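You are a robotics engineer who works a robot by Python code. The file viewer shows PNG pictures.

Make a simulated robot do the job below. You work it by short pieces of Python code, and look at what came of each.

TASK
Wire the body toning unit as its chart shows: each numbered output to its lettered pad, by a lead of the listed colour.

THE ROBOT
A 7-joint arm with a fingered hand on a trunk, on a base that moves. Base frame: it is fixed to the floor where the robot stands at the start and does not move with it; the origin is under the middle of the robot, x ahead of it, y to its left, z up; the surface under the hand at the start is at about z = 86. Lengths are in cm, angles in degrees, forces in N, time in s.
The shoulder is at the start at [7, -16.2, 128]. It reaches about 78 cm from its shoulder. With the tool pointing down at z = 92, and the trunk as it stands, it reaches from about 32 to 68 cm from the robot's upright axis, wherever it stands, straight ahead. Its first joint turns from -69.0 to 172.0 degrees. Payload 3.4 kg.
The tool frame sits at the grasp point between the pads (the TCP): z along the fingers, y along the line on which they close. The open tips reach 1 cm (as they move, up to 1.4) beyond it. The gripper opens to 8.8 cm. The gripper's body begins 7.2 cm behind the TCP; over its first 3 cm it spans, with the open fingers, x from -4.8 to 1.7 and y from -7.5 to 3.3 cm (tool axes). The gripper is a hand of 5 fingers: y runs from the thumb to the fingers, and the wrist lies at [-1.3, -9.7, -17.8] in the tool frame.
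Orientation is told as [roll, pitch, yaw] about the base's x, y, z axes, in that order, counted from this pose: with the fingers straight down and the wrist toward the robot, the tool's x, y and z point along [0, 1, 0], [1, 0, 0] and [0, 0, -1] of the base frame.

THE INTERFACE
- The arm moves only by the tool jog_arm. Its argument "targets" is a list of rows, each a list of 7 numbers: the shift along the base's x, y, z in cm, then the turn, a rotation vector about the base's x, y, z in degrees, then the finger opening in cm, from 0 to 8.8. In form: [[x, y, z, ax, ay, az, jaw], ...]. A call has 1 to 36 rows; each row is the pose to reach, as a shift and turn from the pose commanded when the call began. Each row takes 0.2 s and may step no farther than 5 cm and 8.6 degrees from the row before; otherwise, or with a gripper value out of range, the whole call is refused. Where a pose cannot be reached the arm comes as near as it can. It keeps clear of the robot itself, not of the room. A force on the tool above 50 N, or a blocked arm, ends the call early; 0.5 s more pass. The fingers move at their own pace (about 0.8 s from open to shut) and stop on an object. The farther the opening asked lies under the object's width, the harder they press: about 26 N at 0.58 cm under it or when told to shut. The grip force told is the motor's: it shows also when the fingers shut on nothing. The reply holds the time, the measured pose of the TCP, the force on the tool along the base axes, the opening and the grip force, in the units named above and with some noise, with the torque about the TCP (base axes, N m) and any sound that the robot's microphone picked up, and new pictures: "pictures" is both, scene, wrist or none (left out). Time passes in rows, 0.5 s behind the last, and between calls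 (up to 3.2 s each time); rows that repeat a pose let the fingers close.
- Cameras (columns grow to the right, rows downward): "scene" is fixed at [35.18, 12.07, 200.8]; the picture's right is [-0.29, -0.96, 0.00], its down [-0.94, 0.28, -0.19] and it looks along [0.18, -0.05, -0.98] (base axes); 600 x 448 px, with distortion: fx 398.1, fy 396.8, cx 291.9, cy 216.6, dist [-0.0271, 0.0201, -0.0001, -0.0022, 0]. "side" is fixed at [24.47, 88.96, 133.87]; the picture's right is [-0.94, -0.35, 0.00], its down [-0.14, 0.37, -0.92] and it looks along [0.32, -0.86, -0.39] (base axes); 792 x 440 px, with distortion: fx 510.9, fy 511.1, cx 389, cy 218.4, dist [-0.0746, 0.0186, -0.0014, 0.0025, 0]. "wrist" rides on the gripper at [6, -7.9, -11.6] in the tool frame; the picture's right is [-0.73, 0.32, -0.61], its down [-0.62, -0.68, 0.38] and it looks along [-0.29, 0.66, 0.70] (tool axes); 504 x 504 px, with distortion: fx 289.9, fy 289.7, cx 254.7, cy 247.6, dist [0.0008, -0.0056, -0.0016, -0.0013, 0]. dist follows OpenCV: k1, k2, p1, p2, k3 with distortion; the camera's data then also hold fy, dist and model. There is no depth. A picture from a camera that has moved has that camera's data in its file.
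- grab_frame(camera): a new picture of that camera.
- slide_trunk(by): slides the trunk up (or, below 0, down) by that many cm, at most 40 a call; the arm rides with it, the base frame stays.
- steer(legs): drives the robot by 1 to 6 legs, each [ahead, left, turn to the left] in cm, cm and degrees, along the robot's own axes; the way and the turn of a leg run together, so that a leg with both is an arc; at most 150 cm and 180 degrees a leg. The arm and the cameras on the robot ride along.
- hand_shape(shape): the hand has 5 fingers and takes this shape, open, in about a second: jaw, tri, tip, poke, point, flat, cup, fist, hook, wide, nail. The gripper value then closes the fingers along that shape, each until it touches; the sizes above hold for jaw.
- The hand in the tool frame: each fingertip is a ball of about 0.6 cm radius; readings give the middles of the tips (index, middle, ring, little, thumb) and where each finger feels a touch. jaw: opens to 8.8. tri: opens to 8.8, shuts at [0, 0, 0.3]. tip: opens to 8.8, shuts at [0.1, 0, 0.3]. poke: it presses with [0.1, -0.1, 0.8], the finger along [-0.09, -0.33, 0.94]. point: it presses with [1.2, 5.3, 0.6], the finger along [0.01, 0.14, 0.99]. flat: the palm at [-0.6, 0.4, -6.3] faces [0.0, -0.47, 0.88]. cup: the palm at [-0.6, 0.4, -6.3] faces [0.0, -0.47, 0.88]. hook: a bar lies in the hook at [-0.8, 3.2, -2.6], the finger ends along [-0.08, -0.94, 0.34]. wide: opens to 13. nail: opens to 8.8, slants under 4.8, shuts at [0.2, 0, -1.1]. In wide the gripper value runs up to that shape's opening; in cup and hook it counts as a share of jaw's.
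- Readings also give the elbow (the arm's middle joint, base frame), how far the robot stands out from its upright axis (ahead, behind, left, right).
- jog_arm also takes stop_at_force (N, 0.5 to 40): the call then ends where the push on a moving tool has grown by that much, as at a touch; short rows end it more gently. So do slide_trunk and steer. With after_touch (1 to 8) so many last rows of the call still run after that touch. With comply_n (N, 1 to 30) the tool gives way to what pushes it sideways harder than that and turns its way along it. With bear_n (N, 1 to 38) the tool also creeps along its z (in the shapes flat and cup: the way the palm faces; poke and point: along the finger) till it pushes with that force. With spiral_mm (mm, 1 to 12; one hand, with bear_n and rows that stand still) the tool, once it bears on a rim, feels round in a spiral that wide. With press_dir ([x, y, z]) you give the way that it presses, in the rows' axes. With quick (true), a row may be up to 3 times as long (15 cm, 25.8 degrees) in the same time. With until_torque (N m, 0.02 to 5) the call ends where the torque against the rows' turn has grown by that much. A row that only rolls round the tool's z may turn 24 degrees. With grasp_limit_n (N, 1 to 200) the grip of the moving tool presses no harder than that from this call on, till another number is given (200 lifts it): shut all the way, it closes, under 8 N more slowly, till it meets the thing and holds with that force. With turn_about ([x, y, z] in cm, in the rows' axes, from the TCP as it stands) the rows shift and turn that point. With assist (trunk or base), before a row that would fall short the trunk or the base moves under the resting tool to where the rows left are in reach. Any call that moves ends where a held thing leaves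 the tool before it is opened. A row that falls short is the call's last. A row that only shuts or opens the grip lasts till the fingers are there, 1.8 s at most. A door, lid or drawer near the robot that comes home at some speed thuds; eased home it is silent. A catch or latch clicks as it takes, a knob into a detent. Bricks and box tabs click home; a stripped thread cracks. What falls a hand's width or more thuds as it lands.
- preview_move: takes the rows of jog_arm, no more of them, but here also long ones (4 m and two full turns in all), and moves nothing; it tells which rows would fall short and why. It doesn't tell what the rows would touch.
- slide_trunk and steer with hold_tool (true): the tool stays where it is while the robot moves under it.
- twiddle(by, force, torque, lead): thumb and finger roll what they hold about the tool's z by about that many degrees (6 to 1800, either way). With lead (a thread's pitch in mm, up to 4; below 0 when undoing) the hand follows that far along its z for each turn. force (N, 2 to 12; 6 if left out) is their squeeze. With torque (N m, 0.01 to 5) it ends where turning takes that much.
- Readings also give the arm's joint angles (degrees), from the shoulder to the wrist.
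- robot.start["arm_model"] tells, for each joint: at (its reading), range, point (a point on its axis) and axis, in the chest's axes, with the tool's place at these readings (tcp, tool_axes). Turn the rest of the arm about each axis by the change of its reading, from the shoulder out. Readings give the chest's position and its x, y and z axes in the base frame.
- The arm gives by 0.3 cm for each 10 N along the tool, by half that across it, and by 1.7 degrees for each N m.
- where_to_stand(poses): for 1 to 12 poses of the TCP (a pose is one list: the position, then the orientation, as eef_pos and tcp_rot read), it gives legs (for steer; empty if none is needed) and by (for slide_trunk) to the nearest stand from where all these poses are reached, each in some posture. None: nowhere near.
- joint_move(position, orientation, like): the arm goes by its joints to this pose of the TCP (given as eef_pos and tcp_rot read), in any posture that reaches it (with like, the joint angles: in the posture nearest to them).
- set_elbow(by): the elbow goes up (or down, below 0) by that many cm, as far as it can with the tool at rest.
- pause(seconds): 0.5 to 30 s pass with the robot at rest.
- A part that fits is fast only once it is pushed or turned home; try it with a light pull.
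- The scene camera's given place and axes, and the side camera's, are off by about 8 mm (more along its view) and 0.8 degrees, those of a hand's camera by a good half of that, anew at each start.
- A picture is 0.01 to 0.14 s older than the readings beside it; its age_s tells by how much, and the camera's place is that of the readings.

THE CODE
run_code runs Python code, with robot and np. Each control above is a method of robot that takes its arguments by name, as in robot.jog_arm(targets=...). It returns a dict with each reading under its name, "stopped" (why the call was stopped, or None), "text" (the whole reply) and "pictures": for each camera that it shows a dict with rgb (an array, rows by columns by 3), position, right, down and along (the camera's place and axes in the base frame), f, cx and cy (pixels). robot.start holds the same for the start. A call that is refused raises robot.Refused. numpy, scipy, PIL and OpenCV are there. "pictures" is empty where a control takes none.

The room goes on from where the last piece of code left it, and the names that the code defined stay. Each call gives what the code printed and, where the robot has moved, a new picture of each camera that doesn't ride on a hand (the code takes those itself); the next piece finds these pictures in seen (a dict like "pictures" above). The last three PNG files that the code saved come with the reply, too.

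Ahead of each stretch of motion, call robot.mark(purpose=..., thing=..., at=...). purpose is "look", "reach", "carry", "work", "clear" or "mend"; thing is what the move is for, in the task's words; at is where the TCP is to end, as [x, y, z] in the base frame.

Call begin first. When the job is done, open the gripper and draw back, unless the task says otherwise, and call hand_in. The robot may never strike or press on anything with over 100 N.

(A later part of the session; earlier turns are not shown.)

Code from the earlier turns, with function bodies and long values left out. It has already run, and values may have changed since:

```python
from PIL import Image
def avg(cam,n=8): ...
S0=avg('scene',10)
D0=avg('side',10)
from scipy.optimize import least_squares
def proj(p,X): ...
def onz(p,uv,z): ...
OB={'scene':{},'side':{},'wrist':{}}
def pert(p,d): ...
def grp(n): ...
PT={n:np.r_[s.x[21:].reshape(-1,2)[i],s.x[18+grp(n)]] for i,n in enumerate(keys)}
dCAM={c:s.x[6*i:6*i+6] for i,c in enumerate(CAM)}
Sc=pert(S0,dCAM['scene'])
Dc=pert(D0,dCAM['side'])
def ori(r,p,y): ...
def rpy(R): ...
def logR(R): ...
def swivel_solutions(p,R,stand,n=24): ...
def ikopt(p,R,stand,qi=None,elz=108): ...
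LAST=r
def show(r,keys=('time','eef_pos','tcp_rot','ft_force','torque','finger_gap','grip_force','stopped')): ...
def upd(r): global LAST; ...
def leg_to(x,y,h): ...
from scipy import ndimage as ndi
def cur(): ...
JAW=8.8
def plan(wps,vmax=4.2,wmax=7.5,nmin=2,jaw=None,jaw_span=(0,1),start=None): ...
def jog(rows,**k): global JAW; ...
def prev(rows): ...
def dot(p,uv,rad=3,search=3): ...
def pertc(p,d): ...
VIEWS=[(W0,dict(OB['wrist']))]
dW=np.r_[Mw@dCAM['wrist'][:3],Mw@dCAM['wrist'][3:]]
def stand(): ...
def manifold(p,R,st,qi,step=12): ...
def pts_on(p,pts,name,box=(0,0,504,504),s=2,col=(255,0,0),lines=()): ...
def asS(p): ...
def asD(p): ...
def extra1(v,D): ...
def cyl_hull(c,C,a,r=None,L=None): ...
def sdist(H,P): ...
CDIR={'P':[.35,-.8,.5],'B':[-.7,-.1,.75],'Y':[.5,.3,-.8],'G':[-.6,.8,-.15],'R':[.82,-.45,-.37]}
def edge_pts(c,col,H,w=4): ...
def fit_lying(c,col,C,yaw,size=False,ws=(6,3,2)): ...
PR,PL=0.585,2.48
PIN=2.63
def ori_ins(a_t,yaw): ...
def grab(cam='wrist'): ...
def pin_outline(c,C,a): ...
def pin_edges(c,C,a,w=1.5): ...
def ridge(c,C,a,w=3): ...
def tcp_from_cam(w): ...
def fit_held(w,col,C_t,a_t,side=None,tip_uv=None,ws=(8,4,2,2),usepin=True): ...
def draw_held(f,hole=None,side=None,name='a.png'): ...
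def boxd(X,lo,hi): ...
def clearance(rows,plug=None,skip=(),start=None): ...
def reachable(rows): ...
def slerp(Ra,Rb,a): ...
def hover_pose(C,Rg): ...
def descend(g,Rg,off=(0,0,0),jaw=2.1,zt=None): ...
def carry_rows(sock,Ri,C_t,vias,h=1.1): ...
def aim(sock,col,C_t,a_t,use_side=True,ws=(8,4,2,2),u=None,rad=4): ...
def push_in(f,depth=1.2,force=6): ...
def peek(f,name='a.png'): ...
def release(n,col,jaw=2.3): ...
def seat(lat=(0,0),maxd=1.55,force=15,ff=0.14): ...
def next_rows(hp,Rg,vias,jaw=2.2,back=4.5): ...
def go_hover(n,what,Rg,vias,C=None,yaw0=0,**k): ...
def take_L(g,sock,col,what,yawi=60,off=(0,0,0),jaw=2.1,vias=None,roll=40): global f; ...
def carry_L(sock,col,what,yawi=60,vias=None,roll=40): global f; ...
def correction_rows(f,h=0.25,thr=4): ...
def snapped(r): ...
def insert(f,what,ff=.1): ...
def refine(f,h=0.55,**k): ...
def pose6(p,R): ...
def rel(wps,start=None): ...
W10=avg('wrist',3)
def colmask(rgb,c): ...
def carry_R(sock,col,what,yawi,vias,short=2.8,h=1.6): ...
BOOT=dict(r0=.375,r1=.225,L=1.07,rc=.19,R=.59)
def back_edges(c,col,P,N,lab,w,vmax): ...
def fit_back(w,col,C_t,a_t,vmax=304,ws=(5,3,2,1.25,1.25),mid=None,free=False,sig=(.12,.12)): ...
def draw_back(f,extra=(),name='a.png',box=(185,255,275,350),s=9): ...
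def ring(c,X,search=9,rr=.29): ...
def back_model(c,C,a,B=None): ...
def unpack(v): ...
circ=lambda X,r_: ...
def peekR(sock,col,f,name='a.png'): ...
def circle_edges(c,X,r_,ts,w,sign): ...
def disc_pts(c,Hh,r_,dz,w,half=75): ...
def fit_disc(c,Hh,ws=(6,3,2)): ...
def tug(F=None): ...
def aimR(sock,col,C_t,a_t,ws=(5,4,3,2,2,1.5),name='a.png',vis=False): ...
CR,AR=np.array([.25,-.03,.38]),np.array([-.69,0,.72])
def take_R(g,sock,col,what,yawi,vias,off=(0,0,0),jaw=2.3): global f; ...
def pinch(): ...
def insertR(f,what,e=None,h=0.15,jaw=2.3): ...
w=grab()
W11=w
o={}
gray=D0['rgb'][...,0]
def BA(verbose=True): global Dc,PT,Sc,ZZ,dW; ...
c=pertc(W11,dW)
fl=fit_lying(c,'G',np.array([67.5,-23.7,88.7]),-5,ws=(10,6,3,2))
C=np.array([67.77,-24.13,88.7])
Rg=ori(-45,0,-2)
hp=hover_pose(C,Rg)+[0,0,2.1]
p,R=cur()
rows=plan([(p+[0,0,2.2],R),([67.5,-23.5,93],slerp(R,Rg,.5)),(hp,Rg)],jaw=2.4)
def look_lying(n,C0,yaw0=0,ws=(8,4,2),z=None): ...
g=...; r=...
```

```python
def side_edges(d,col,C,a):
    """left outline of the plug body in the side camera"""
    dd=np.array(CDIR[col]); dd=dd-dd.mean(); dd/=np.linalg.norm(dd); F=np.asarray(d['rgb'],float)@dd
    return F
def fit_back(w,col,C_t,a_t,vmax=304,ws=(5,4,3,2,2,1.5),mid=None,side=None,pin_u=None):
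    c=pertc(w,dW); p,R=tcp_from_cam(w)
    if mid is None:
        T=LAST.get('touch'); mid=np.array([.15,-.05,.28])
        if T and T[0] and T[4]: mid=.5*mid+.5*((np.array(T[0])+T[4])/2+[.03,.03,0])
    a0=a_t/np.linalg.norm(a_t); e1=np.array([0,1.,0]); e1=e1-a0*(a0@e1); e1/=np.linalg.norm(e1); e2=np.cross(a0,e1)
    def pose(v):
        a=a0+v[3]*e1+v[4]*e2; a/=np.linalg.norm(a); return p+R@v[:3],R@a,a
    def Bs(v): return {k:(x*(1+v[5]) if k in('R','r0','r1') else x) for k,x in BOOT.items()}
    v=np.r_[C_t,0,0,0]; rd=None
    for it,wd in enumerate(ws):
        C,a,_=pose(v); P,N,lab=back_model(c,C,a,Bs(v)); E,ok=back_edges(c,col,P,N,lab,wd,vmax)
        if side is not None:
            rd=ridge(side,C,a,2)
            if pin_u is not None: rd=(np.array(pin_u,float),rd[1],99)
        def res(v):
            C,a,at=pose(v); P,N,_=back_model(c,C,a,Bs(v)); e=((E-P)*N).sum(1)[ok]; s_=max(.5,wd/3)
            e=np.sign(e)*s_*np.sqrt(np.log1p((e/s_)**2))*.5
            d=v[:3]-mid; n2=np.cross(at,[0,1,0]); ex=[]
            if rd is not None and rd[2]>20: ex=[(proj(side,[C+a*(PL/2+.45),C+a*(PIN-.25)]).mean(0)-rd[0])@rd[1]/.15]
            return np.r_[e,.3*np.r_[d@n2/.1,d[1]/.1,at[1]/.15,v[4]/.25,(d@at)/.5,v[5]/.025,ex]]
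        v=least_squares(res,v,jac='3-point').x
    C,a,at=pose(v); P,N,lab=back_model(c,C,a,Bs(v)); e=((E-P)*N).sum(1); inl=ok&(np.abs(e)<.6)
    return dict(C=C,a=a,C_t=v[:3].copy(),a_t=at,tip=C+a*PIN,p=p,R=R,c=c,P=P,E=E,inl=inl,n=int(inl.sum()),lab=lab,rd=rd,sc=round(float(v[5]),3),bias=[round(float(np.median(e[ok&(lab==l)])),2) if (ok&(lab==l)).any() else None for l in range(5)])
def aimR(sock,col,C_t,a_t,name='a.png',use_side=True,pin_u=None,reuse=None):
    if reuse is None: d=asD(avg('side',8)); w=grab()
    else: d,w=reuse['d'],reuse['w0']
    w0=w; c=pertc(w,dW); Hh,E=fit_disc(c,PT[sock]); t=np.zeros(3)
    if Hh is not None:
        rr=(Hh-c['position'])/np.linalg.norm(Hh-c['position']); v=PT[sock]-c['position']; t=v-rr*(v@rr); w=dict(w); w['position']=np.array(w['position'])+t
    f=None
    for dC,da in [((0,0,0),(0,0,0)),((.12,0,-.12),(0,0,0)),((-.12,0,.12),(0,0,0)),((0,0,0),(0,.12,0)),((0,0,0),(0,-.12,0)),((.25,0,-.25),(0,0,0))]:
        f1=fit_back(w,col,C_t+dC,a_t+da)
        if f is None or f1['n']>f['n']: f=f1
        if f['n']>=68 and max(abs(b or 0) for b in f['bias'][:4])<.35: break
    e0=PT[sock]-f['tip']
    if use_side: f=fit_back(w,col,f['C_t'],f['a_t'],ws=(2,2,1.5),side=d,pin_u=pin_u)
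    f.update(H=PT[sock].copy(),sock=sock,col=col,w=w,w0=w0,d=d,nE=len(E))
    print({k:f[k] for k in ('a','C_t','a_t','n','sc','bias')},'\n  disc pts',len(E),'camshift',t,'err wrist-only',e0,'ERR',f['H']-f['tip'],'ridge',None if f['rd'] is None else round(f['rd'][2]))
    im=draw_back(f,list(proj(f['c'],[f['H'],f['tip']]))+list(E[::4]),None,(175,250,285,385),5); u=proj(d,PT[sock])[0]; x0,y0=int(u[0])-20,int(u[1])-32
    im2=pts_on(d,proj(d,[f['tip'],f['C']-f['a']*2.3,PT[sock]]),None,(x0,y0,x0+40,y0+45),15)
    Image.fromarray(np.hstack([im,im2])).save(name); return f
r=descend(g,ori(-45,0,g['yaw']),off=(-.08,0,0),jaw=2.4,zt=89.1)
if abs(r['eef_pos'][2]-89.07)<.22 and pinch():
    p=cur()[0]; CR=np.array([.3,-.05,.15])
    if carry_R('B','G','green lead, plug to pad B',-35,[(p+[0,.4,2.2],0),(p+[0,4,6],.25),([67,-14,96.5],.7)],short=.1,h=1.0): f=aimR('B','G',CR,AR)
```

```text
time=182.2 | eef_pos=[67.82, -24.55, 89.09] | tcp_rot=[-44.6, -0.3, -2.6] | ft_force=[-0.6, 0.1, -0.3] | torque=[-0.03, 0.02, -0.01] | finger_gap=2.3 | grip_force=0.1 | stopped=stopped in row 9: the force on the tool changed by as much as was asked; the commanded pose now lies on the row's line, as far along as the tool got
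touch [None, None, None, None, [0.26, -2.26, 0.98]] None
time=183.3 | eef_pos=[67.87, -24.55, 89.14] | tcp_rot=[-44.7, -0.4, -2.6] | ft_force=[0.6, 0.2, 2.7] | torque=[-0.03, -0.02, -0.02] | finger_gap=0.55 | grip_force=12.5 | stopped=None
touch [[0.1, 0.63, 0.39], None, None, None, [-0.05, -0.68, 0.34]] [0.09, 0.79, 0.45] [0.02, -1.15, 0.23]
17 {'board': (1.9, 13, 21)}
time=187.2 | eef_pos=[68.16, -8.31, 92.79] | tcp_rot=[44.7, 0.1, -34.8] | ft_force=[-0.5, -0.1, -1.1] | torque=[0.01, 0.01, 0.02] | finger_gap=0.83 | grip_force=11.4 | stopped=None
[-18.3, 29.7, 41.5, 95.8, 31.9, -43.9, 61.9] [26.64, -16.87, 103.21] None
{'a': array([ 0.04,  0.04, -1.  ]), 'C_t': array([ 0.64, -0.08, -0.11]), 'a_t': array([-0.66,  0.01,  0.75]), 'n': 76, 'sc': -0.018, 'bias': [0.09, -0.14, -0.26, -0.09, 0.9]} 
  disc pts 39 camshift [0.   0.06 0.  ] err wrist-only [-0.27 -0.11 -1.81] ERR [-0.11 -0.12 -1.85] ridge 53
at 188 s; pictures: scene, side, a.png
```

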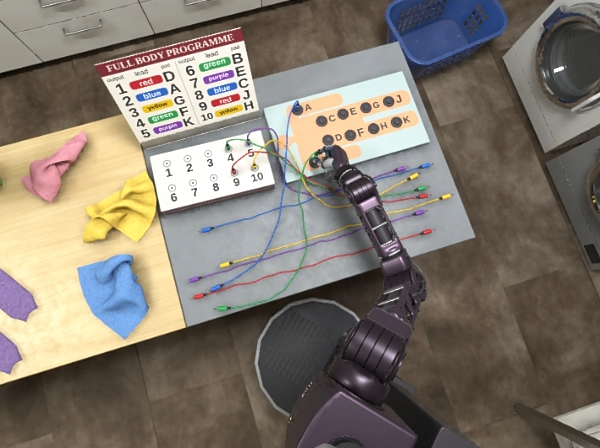

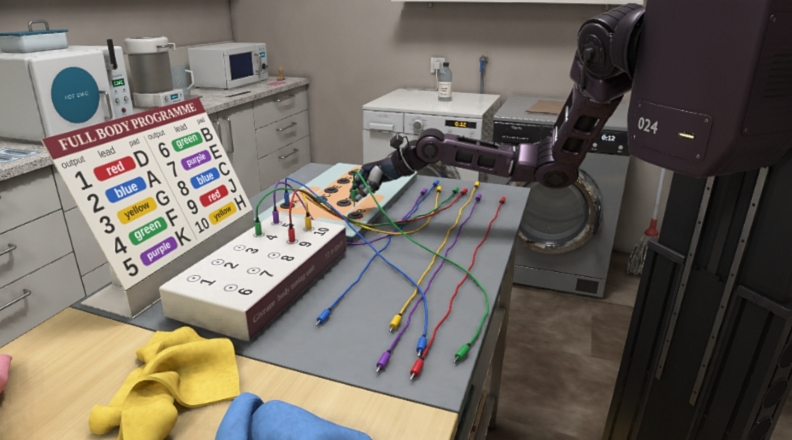

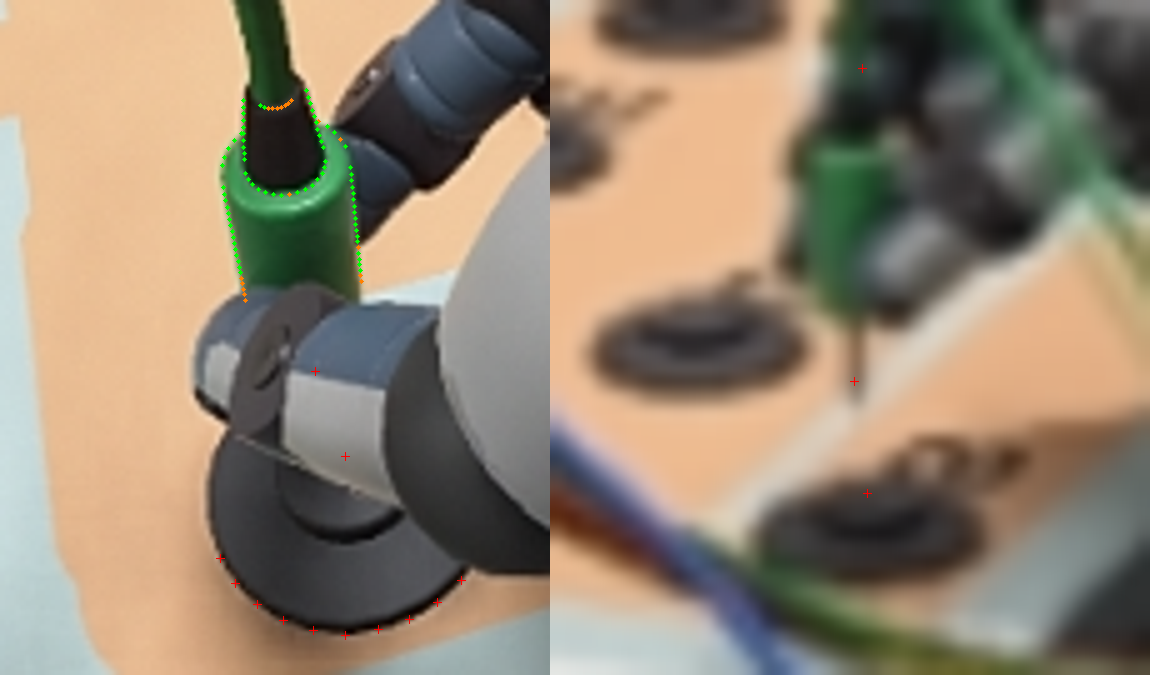

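```python
def side_pts(d,col,C,a,w=1.5):
    """places where the coloured body ends in the side camera: left edge, top, bottom"""
    dd=np.array(CDIR[col]); dd=dd-dd.mean(); dd/=np.linalg.norm(dd); im=np.asarray(d['rgb'],float)
    F=(im@dd)/(im.mean(2)+25)
    P,N=side_model(d,C,a); o=np.arange(-w-2,w+2.01,.1); Q=P[:,None]+o[None,:,None]*N[:,None]
    V=ndi.map_coordinates(F,[Q[...,1],Q[...,0]],order=3,mode='nearest'); G=-ndi.gaussian_filter1d(V,4,axis=1,order=1)*10; G[:,:20]=0;G[:,-20:]=0
    k=G.argmax(1); return P+N*o[k][:,None],(G.max(1)>.08)&(k>20)&(k<len(o)-21)
def side_model(d,C,a):
    vd=C-d['position']; vd/=np.linalg.norm(vd); u=np.cross(a,vd); u/=np.linalg.norm(u)
    if u@d['right']>0: u=-u
    v=np.cross(a,u); v*=-np.sign(v@vd)
    X=[C+a*s_+u*.6 for s_ in (-.8,-.4,0,.4,.8)]+[C+a*1.25+v*.55,C+a*1.25+v*.48+u*.25]
    O=[u]*5+[a,a]; P=proj(d,X); N=proj(d,np.array(X)+.01*np.array(O))-P; return P,N/np.linalg.norm(N,axis=1)[:,None]
def pin_end(d,C,a):
    u0,u1=proj(d,[C+a*(PL/2+.4),C+a*(PIN+.7)]); dv=u1-u0; L=np.linalg.norm(dv); dv/=L; n=np.array([-dv[1],dv[0]]); rd=ridge(d,C,a,2); sh=((rd[0]-u0)@n)*n
    t=np.arange(0,L,.1); g_=np.asarray(d['rgb'],float).mean(2); S_=lambda o: ndi.map_coordinates(g_,[(u0+sh+o*n)[1]+t*dv[1],(u0+sh+o*n)[0]+t*dv[0]],order=3)
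    cst=np.minimum(S_(-2),S_(2))-S_(0); k=np.argmax(cst); below=np.where(cst[k:]<.5*cst[k])[0]
    return (u0+sh+dv*t[k+below[0]]) if len(below) else None
print('pin end',pin_end(f['d'],f['C'],f['a']),'fit',proj(f['d'],f['tip']))
E_,ok_=side_pts(f['d'],'G',f['C'],f['a']); P_,N_=side_model(f['d'],f['C'],f['a']); print(((E_-P_)*N_).sum(1),ok_)
def fit_back(w,col,C_t,a_t,vmax=304,ws=(5,4,3,2,2,1.5),mid=None,side=None,pin_u=None):
    c=pertc(w,dW); p,R=tcp_from_cam(w)
    if mid is None:
        T=LAST.get('touch'); mid=np.array([.15,-.05,.28])
        if T and T[0] and T[4]: mid=.5*mid+.5*((np.array(T[0])+T[4])/2+[.03,.03,0])
    a0=a_t/np.linalg.norm(a_t); e1=np.array([0,1.,0]); e1=e1-a0*(a0@e1); e1/=np.linalg.norm(e1); e2=np.cross(a0,e1)
    def pose(v):
        a=a0+v[3]*e1+v[4]*e2; a/=np.linalg.norm(a); return p+R@v[:3],R@a,a
    def Bs(v): return {k:(x*(1+v[5]) if k in('R','r0','r1') else x) for k,x in BOOT.items()}
    v=np.r_[C_t,0,0,0]; rd=None; se=None
    for it,wd in enumerate(ws):
        C,a,_=pose(v); P,N,lab=back_model(c,C,a,Bs(v)); E,ok=back_edges(c,col,P,N,lab,wd,vmax)
        if side is not None:
            rd=ridge(side,C,a,2); SE,sok=side_pts(side,col,C,a)
            if pin_u is not None: rd=(np.array(pin_u,float),rd[1],99)
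        def res(v):
            C,a,at=pose(v); P,N,_=back_model(c,C,a,Bs(v)); e=((E-P)*N).sum(1)[ok]; s_=max(.5,wd/3)
            e=np.sign(e)*s_*np.sqrt(np.log1p((e/s_)**2))*.5*np.where(lab[ok]==4,.5,1)
            d=v[:3]-mid; n2=np.cross(at,[0,1,0]); ex=[]
            if rd is not None and rd[2]>20: ex=[(proj(side,[C+a*(PL/2+.45),C+a*(PIN-.25)]).mean(0)-rd[0])@rd[1]/.15]
            if side is not None:
                P2,N2=side_model(side,C,a); e2_=((SE-P2)*N2).sum(1)[sok]; ex+=list(np.sign(e2_)*.7*np.sqrt(np.log1p((e2_/.7)**2))/.5)
            return np.r_[e,.3*np.r_[d@n2/.12,d[1]/.12,at[1]/.15,v[4]/.25,(d@at)/.7,v[5]/.025,ex]]
        v=least_squares(res,v,jac='3-point').x
    C,a,at=pose(v); P,N,lab=back_model(c,C,a,Bs(v)); e=((E-P)*N).sum(1); inl=ok&(np.abs(e)<.6)
    if side is not None: P2,N2=side_model(side,C,a); print('  side outline residuals',np.where(sok,((SE-P2)*N2).sum(1),np.nan))
    return dict(C=C,a=a,C_t=v[:3].copy(),a_t=at,tip=C+a*PIN,p=p,R=R,c=c,P=P,E=E,inl=inl,n=int(inl.sum()),lab=lab,rd=rd,sc=round(float(v[5]),3),bias=[round(float(np.median(e[ok&(lab==l)])),2) if (ok&(lab==l)).any() else None for l in range(5)])
f=aimR('B','G',f['C_t'],f['a_t'],reuse=f,name='b.png')
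r=jog(correction_rows(f,h=0.6,thr=5.5)); show(r)
f=aimR('B','G',f['C_t'],f['a_t'])
```

```text
pin end [353.76 206.2 ] fit [[353.79 204.94]]
[1.  0.6 0.5 0.7 0.9 0.6 0.5] [ True  True  True  True  True  True  True]
  side outline residuals [ 0.36  0.07  0.29  0.7   0.11 -0.06 -0.38]
{'a': array([-0.02,  0.04, -1.  ]), 'C_t': array([0.54, 0.  , 0.05]), 'a_t': array([-0.68, -0.04,  0.73]), 'n': 74, 'sc': -0.002, 'bias': [0.04, -0.03, -0.02, -0.11, 0.69]} 
  disc pts 39 camshift [0.   0.06 0.  ] err wrist-only [-0.09 -0.13 -1.73] ERR [-0.06 -0.13 -1.66] ridge 72
time=189.1 | eef_pos=[68.2, -8.37, 91.76] | tcp_rot=[44.7, 0.1, -34.7] | ft_force=[-1.4, 0.6, 0.7] | torque=[0.03, 0.01, -0.02] | finger_gap=0.76 | grip_force=11.6 | stopped=None
  side outline residuals [ 0.27 -0.13  0.18  0.58 -0.22 -0.03 -0.43]
{'a': array([-0.01,  0.03, -1.  ]), 'C_t': array([ 0.58, -0.04, -0.03]), 'a_t': array([-0.69, -0.02,  0.73]), 'n': 72, 'sc': -0.005, 'bias': [0.06, -0.1, -0.07, -0.04, 0.69]} 
  disc pts 35 camshift [ 0.   -0.09  0.01] err wrist-only [-0.04 -0.06 -0.44] ERR [-0.06 -0.06 -0.46] ridge 44
at 189 s; pictures: scene, side, b.png, a.png
```

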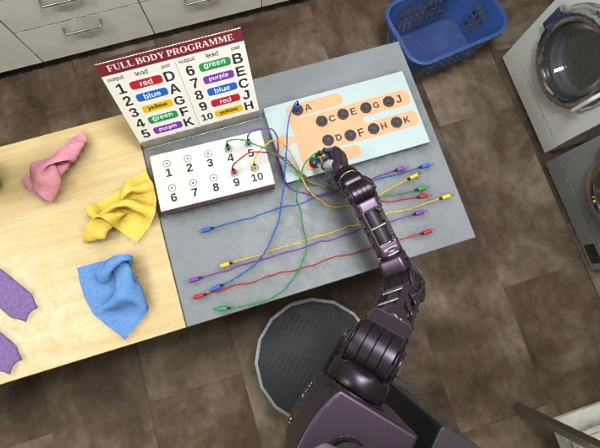

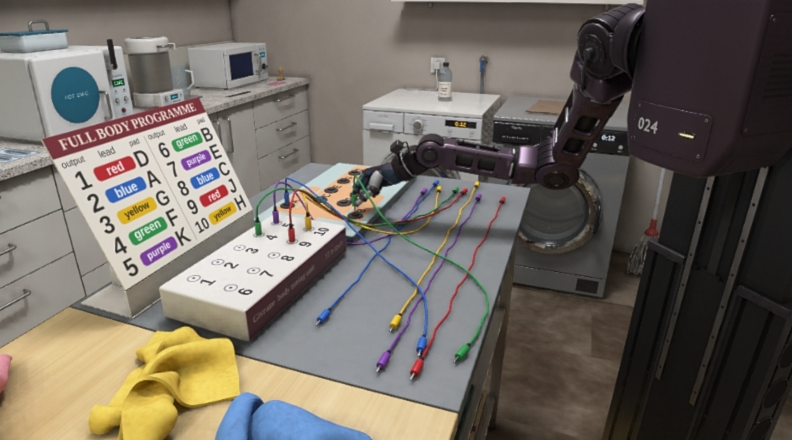

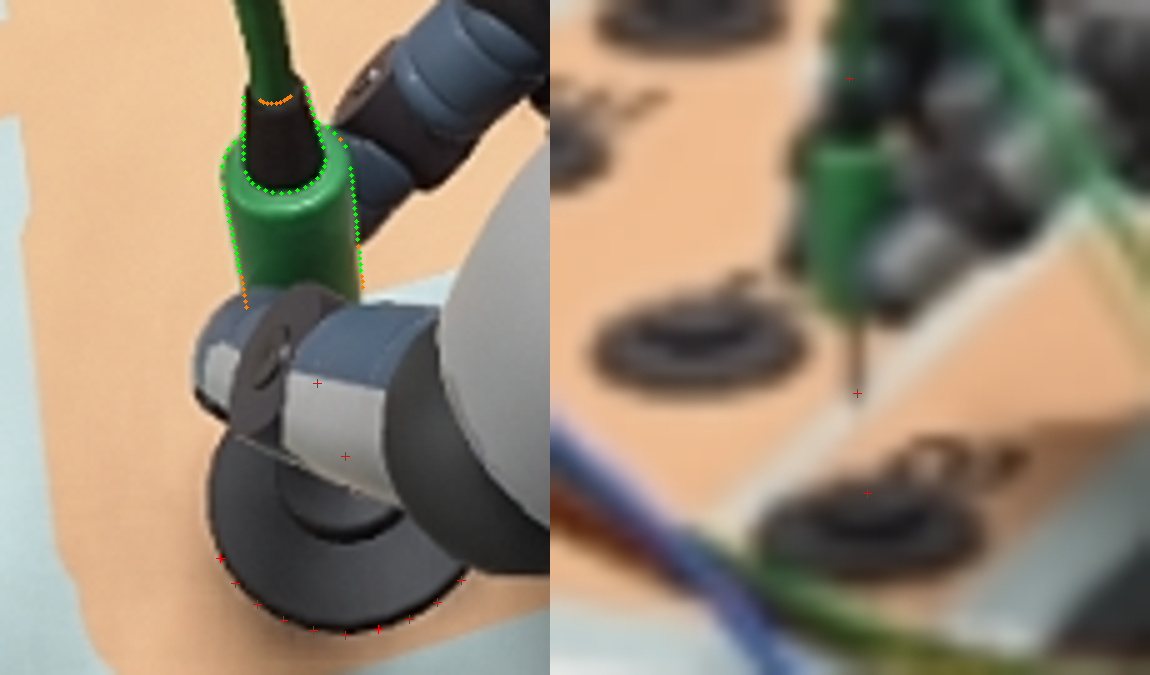

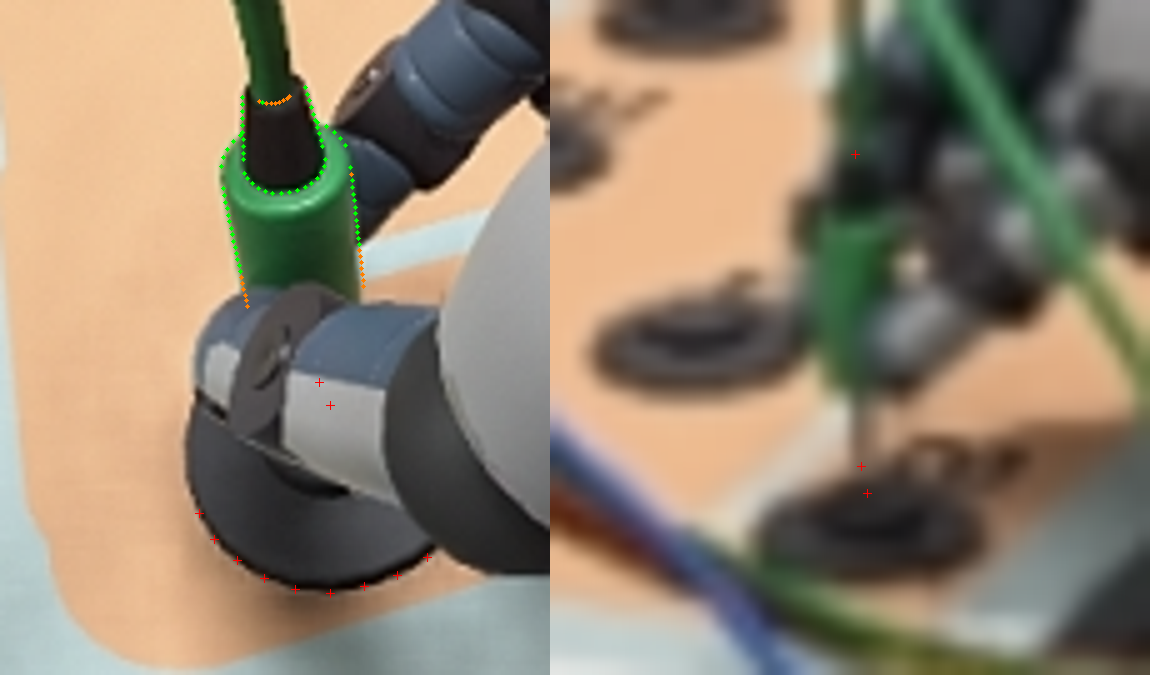

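```python
def push_in(f,depth=1.15,force=6,thr=5.5):
    rows=correction_rows(f,h=min(.25,f['tip'][2]-f['H'][2]-.05),thr=thr); last=rows[-1]
    rows+=[last+[0,0,-z,0,0,0,0] for z in np.arange(.12,depth,.12)]
    z0=LAST['eef_pos'][2]; r=jog(rows,stop_at_force=force); show(r)
    dep=f['H'][2]-(f['tip'][2]+r['eef_pos'][2]-z0); f['z0']=z0; print('depth by arm',round(dep,2),r.get('heard')); return r,dep
def insertR(f,what,jaw=2.4):
    robot.mark(purpose='work',thing=what,at=(f['H']+[0,0,1.4]).round(1).tolist())
    r,dep=push_in(f,force=5); ok=False
    if dep>.5:
        f2=aimR(f['sock'],f['col'],f['C_t'],f['a_t'],use_side=False)
        if f2['H'][2]-f2['tip'][2]>.35 and f2['a'][2]<-.985:
            if not snapped(r): r=seat(maxd=1.62,force=16,ff=.1)
            if snapped(r) and tug(): release(f['sock'],f['col'],jaw); ok=True
    f2=aimR(f['sock'],f['col'],f['C_t'],f['a_t'],use_side=not ok); print('OK' if ok else 'NOT DONE'); return ok,f2
ok,f=insertR(f,'green plug into pad B')
```

```text
time=192.2 | eef_pos=[68.0, -8.48, 90.55] | tcp_rot=[44.8, -0.1, -34.7] | ft_force=[1.5, -0.3, 2.8] | torque=[-0.03, -0.03, 0.01] | finger_gap=0.59 | grip_force=26.1 | stopped=None
depth by arm 0.75 None
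{'a': array([-0.03,  0.07, -1.  ]), 'C_t': array([ 0.56,  0.02, -0.1 ]), 'a_t': array([-0.67, -0.06,  0.74]), 'n': 73, 'sc': -0.006, 'bias': [0.01, 0.0, -0.08, -0.08, 0.44]} 
  disc pts 29 camshift [ 0.08 -0.09  0.05] err wrist-only [0.14 0.01 0.39] ERR [0.14 0.01 0.39] ridge None
time=195.3 | eef_pos=[68.22, -8.59, 90.04] | tcp_rot=[45.4, -0.4, -34.6] | ft_force=[-3.2, -0.8, 5.8] | torque=[-0.02, -0.04, 0.03] | finger_gap=0.6 | grip_force=26.6 | stopped=stopped in row 11: the force on the tool changed by as much as was asked; the commanded pose now lies on the row's line, as far along as the tool got
heard None
  side outline residuals [ 0.41 -0.28 -0.17  0.14  0.45   nan   nan]
{'a': array([-0.06,  0.03, -1.  ]), 'C_t': array([ 0.74, -0.05, -0.03]), 'a_t': array([-0.72, -0.07,  0.69]), 'n': 73, 'sc': -0.003, 'bias': [0.05, 0.08, -0.06, -0.13, 0.65]} 
  disc pts 31 camshift [ 0.06 -0.13  0.04] err wrist-only [0.13 0.01 0.79] ERR [0.05 0.01 0.87] ridge 5
NOT DONE
at 195 s; pictures: scene, side, a.png
```

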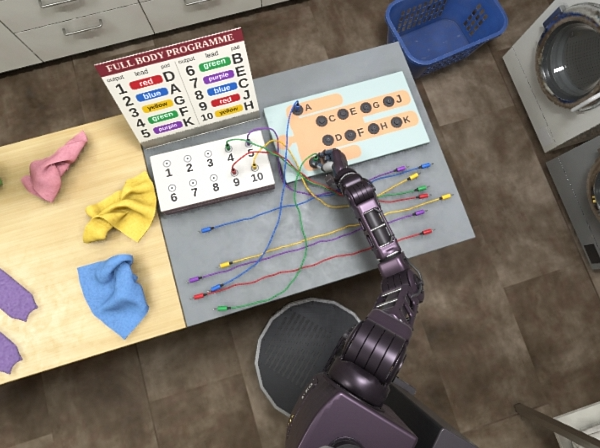

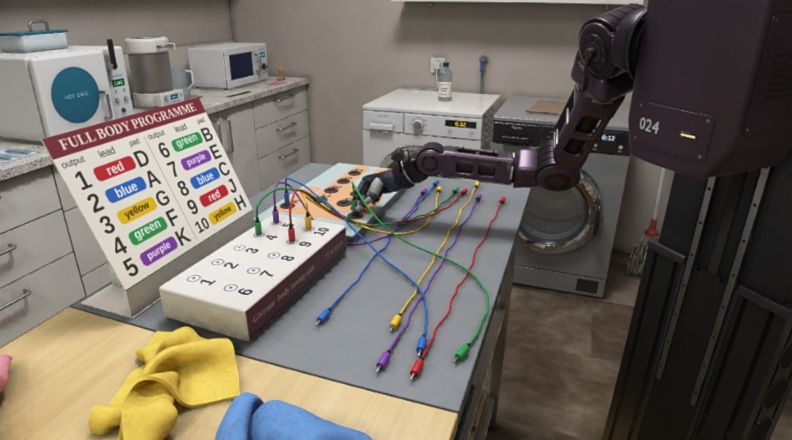

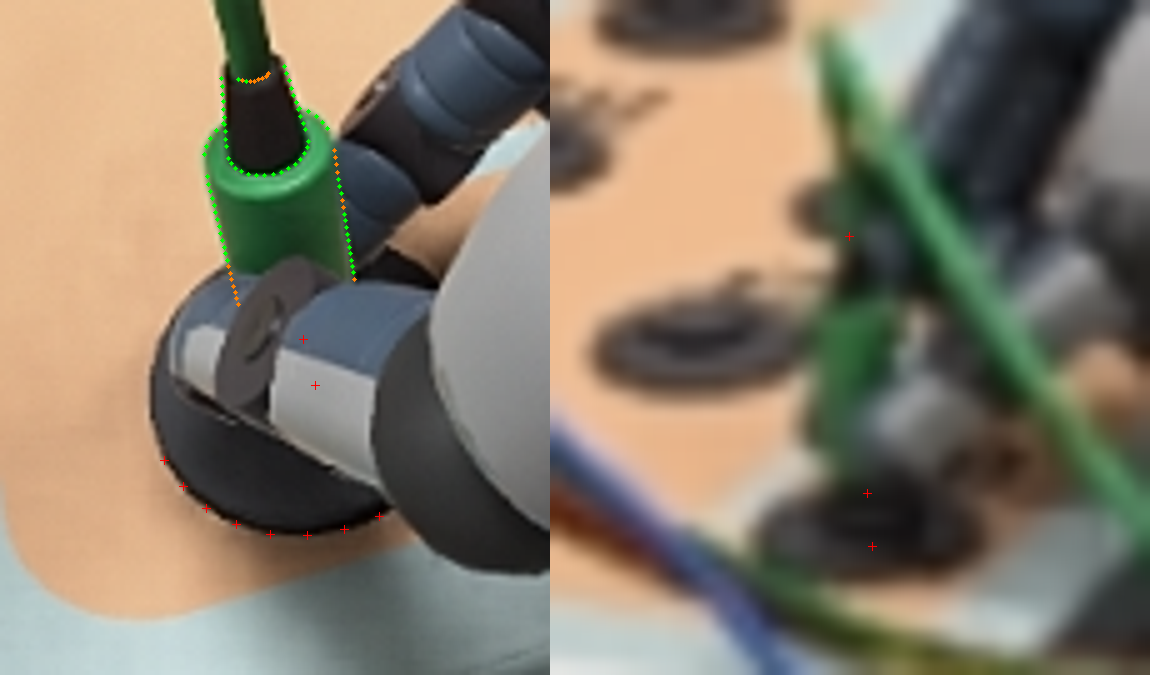

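```python
print(LAST.get('touch'))
r=seat((-.14,.02),maxd=1.4,force=16,ff=0.03); print(r.get('touch'))
ok=False
if snapped(r) and tug(): release('B','G',2.4); ok=True
f=aimR('B','G',f['C_t'],f['a_t'],use_side=not ok); print(ok)
```

```text
[[0.27, 0.34, 0.3], None, None, None, [0.4, -0.82, 0.2]]
time=197.6 | eef_pos=[68.12, -8.52, 89.52] | tcp_rot=[45.6, -0.8, -34.7] | ft_force=[0.7, -3.1, 18.8] | torque=[-0.04, -0.12, -0.06] | finger_gap=0.6 | grip_force=26.1 | stopped=None
heard snap
[[0.16, 0.54, 0.31], None, None, None, [0.47, -0.77, 0.27]]
pull [3.2, -0.93, -0.79] rise 0.12 None
  side outline residuals [-0.1  -0.39 -0.09  0.22  0.32   nan  1.09]
{'a': array([-0.  ,  0.02, -1.  ]), 'C_t': array([ 0.67,  0.  , -0.06]), 'a_t': array([-0.7 , -0.02,  0.72]), 'n': 74, 'sc': -0.005, 'bias': [0.0, 0.04, -0.06, -0.05, 0.3]} 
  disc pts 28 camshift [ 0.13 -0.07  0.09] err wrist-only [0.05 0.04 1.2 ] ERR [-0.    0.04  1.27] ridge 12
False
at 200 s; pictures: scene, side, a.png
```

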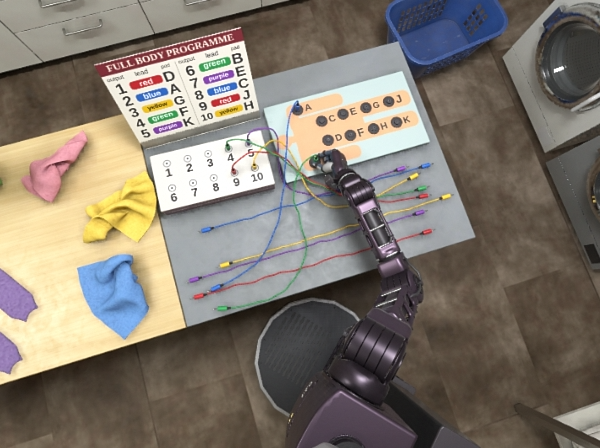

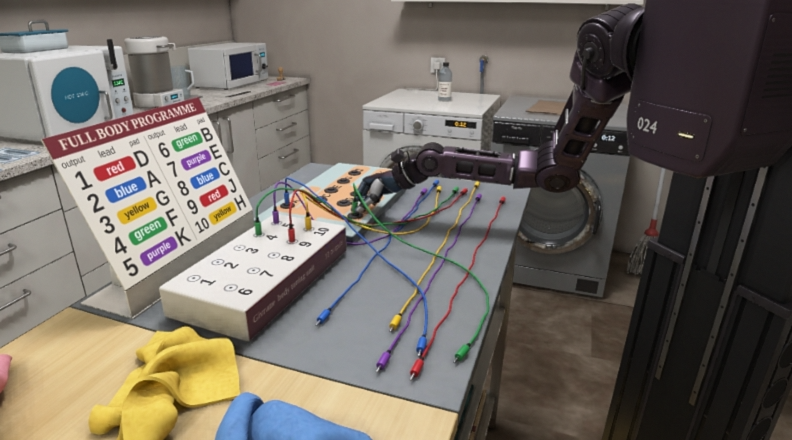

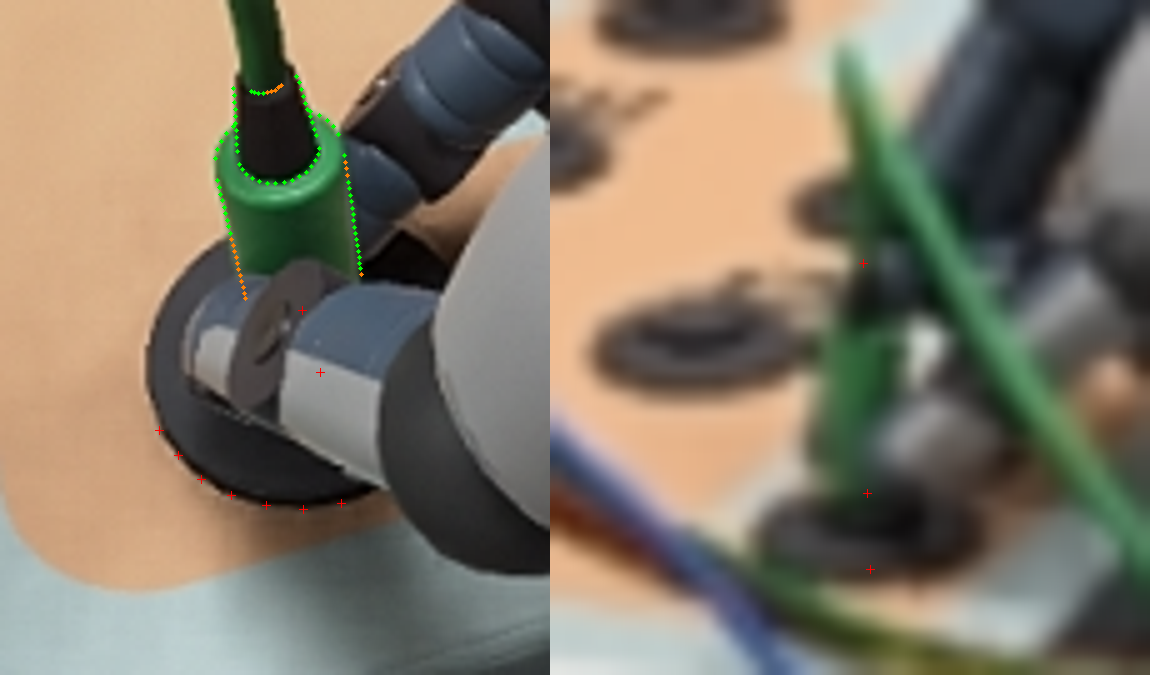

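```python
z0=LAST['eef_pos'][2]; r=jog([[.05,0,z,0,0,0,0] for z in (.08,.14,.14,.14)]); print(r['mean force'],r['eef_pos'][2]-z0)
if r['mean force'][2]<-1.2 and r['eef_pos'][2]-z0<.25:
    release('B','G',2.4)
    S=asS(avg('scene',8)); c=pertc(W10,dW)
    for n,uv in [('P1R',(177,138)),('Y1R',(168,185)),('G1R',(146,224)),('R1R',(125,239))]:
        fl=fit_lying(c,n[0],onz(c,uv,ZZ[0])[0],0); fs=fit_lying(S,n[0],fl[0],fl[1],ws=(2,1.5)); print(n,fl[0],round(fl[1],1),fl[5],'scene now',None if fs is None else (fs[0],round(fs[1],1)))
    g=go_hover('B1R','blue lead, plug for pad C',ori(-45,0,0),[([62,-25,99],.5)],jaw=2.4)
```

```text
[0.35, -0.85, -5.23] 0.1799999999999926
time=201.9 | eef_pos=[68.15, -8.43, 89.95] | tcp_rot=[44.9, 0.0, -34.5] | ft_force=[-0.1, 0.8, 0.5] | torque=[-0.02, 0.08, 0.04] | finger_gap=2.47 | grip_force=0.1 | stopped=None
P1R [ 59.24 -32.93  86.63] 0.6 48 scene now (array([ 59.39, -32.6 ,  86.63]), np.float64(1.3))
Y1R [ 55.91 -35.84  86.63] 9.3 46 scene now (array([ 55.97, -35.55,  86.63]), np.float64(10.8))
G1R [ 51.68 -37.03  86.63] -0.8 48 scene now (array([ 51.76, -36.94,  86.63]), np.float64(-2.3))
R1R [ 49.24 -36.53  86.63] -7.0 57 scene now (array([ 49.38, -36.35,  86.63]), np.float64(-6.9))
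17 {'board': (2.0, 14, 0)}
time=205.8 | eef_pos=[57.36, -38.82, 89.34] | tcp_rot=[-45.0, 0.2, 0.1] | ft_force=[0.1, -0.2, 0.5] | torque=[0.01, 0.04, 0.02] | finger_gap=2.61 | grip_force=0.0 | stopped=None
[-44.8, 37.6, 46.9, 84.8, 2.0, -46.5, 14.3] [22.39, -25.45, 110.45] None
B1R at [ 58.08 -40.48  86.63] yaw -0.4 inliers 79 expected [ 58.11 -40.41  86.63]
at 206 s; pictures: scene, side, a.png
```

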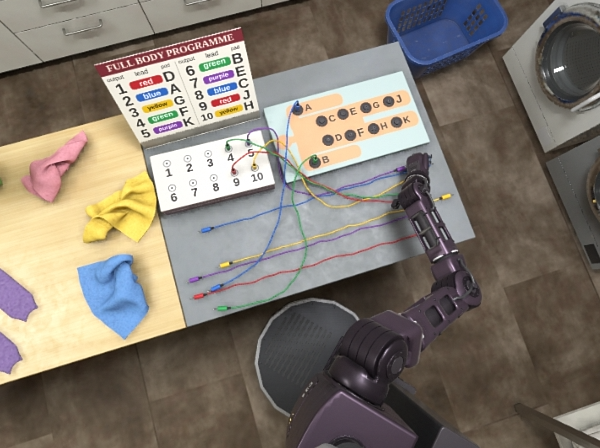

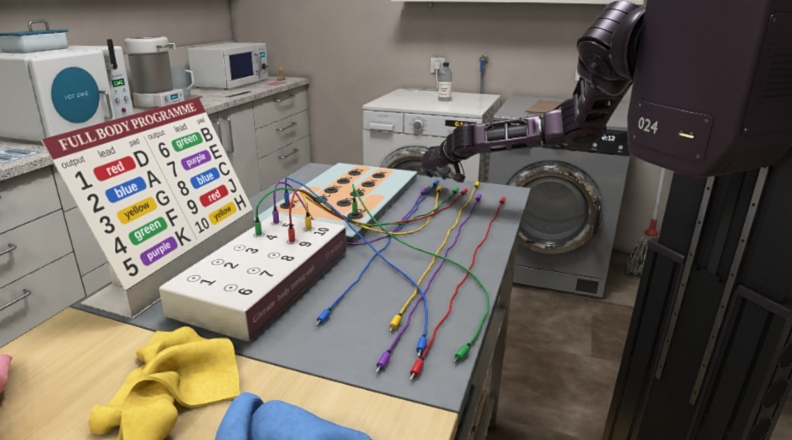

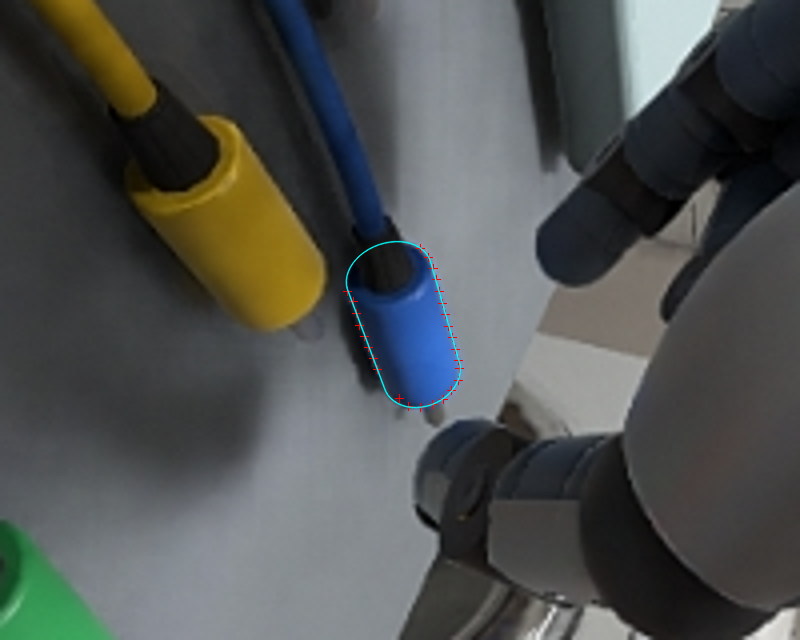

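```python
CR=np.array([.35,-.04,.15])
def carry_R(sock,col,what,yawi,vias,short=0.1,h=0.9):
    robot.mark(purpose='carry',thing=what,at=(PT[sock]+[0,0,1.4]).round(1).tolist())
    a_t=AR/np.linalg.norm(AR); C_t=CR; Ri=ori_ins(a_t,yawi); p,R=cur(); S=PT[sock]
    hd=np.r_[Ri[:2,2],0]; hd/=np.linalg.norm(hd); pi=S+[0,0,h+PIN]-hd*short-Ri@C_t
    wps=[(np.array(v[0],float),slerp(R,Ri,v[1])) for v in vias]+[(pi+[0,0,3]-hd*1.5,slerp(R,Ri,.96)),(pi,Ri)]
    rows=plan(wps,vmax=3.5,wmax=7); cl=clearance(rows[3:],(C_t,a_t)); print(len(rows),cl)
    if reachable(rows) and all(v[0]>.3 for v in cl.values()):
        r=jog(rows); show(r); print(r['joint angles'],r['elbow'],r.get('heard')); return True
    print('NOT MOVED'); return False
def take_R(g,sock,col,what,yawi,vias,off=(0,0,0),fwd=.15):
    global f
    Rg=ori(-45,0,g['yaw']); off=np.array(off)+fwd*np.array([np.sin(np.radians(g['yaw'])),-np.cos(np.radians(g['yaw'])),0])
    r=descend(g,Rg,off=off,jaw=JAW,zt=87.02)
    if not(abs(r['eef_pos'][2]-86.97)<0.22 and pinch()): print('CHECK GRASP'); pts_on(grab(),[],'a.png',(140,220,340,380),4); return
    p=cur()[0]
    if carry_R(sock,col,what,yawi,[(p+[0,.4,2.5],0)]+vias(p)): f=aimR(sock,col,CR,AR)
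take_R(g,'C','B','blue lead, plug to pad C',-45,lambda p:[(p+[2,6,8],.15),([70,-23,99],.6)])
```

```text
time=208.2 | eef_pos=[58.42, -40.47, 87.08] | tcp_rot=[-44.7, 0.2, -0.4] | ft_force=[0.7, 0.2, -1.1] | torque=[-0.01, 0.0, -0.01] | finger_gap=2.61 | grip_force=0.1 | stopped=None
touch None None
time=209.8 | eef_pos=[58.43, -40.46, 87.09] | tcp_rot=[-44.7, 0.1, -0.3] | ft_force=[-0.7, 1.2, 0.5] | torque=[0.01, -0.01, -0.01] | finger_gap=0.49 | grip_force=26.2 | stopped=None
touch [[0.01, 0.52, 0.28], None, None, None, [-0.39, -0.63, 0.2]] [0.18, 0.68, 0.3] [-0.53, -0.99, 0.12]
18 {'board': (1.8, 14, 21)}
time=212.0 | eef_pos=[62.91, -30.4, 97.36] | tcp_rot=[-19.7, -7.6, -13.0] | ft_force=[0.3, -0.6, -0.1] | torque=[-0.02, 0.0, 0.02] | finger_gap=0.04 | grip_force=0.1 | stopped=stopped in row 8: the held thing left the tool; the commanded pose is now the measured one
[-37.5, 42.9, 55.9, 95.9, 19.9, -65.1, 22.3] [26.4, -24.95, 110.42] None
  side outline residuals [nan nan nan nan nan nan nan]
{'a': array([-0.  , -0.93, -0.37]), 'C_t': array([ 0.42,  0.06, -0.29]), 'a_t': array([-0.72,  0.16,  0.68]), 'n': 18, 'sc': 0.004, 'bias': [-0.01, -0.3, -0.08, 0.51, 0.53]} 
  disc pts 14 camshift [-0.02  0.15  0.02] err wrist-only [16.37 17.27 -7.5 ] ERR [17.16 18.23 -7.55] ridge 24
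at 212 s; pictures: scene, side, a.png
```

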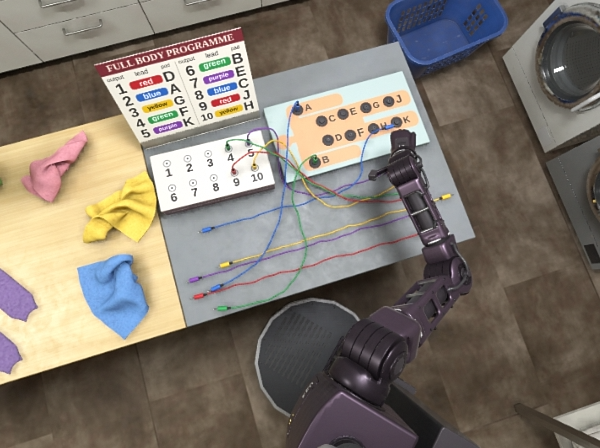

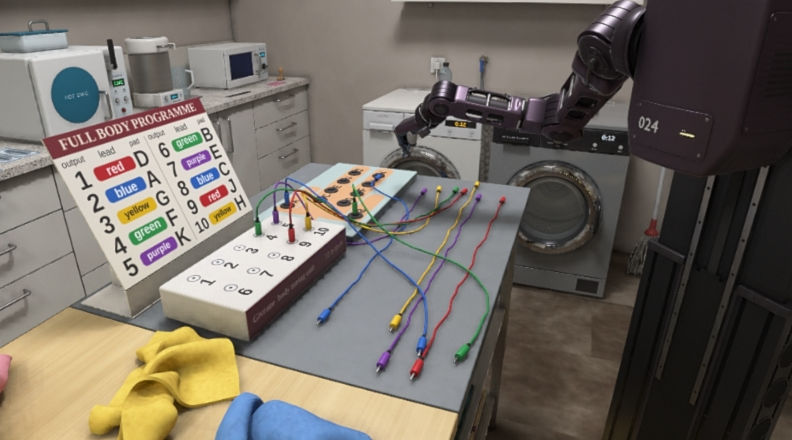

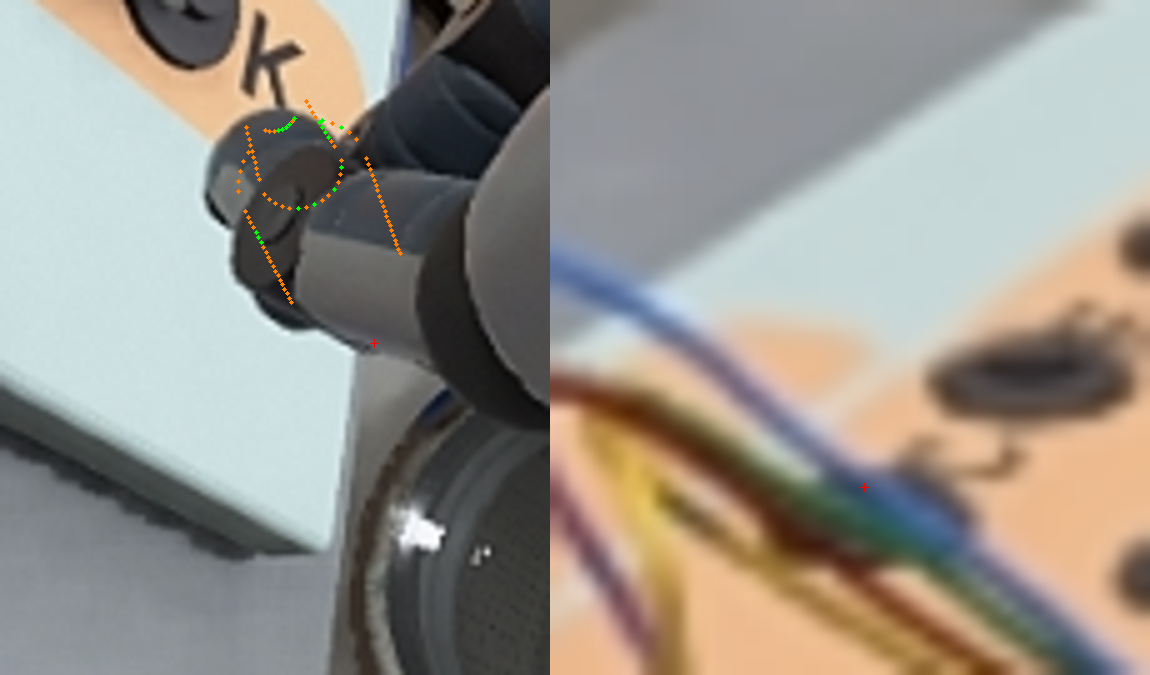

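```python
print(LAST['text'])
w=grab(); pts_on(w,[],'a.png')
S=asS(avg('scene',8)); pts_on(S,[],'b.png',(300,90,440,200),8)
```

```text
time: 212.0
eef_pos: [62.91, -30.4, 97.36]
tcp_rot: [-19.7, -7.6, -13.0]
ft_force: [0.3, -0.6, -0.1]
torque: [-0.02, 0.0, 0.02]
finger_gap: 0.04
grip_force: 0.1
shape: tip
fingertips: [[0.22, -0.07, 0.23], [-0.7, -0.32, -4.01], [-2.14, -0.57, -4.64], [-2.99, -0.7, -5.26], [1.05, 0.38, -0.07]]
joint angles: [-37.5, 42.9, 55.9, 95.9, 19.9, -65.1, 22.3]
elbow: [26.4, -24.95, 110.42]
joints allow a turn about the tool's z of: [30.0, -100.0]
trunk travel left (down, up): [-76.7, 17.3]
robot x, y, heading: [3.38, 6.75, 42.5]
stands out: [26.1, 26.1, 26.1, 70.9]
chest position: [3.55, 6.46, 128.07]
chest axes: [[0.7367, 0.6762, 0.0012], [-0.6762, 0.7367, 0.0025], [0.0008, -0.0027, 1.0]]
stopped in row 8: the held thing left the tool; the commanded pose is now the measured one
at 212 s; pictures: a.png, b.png
```

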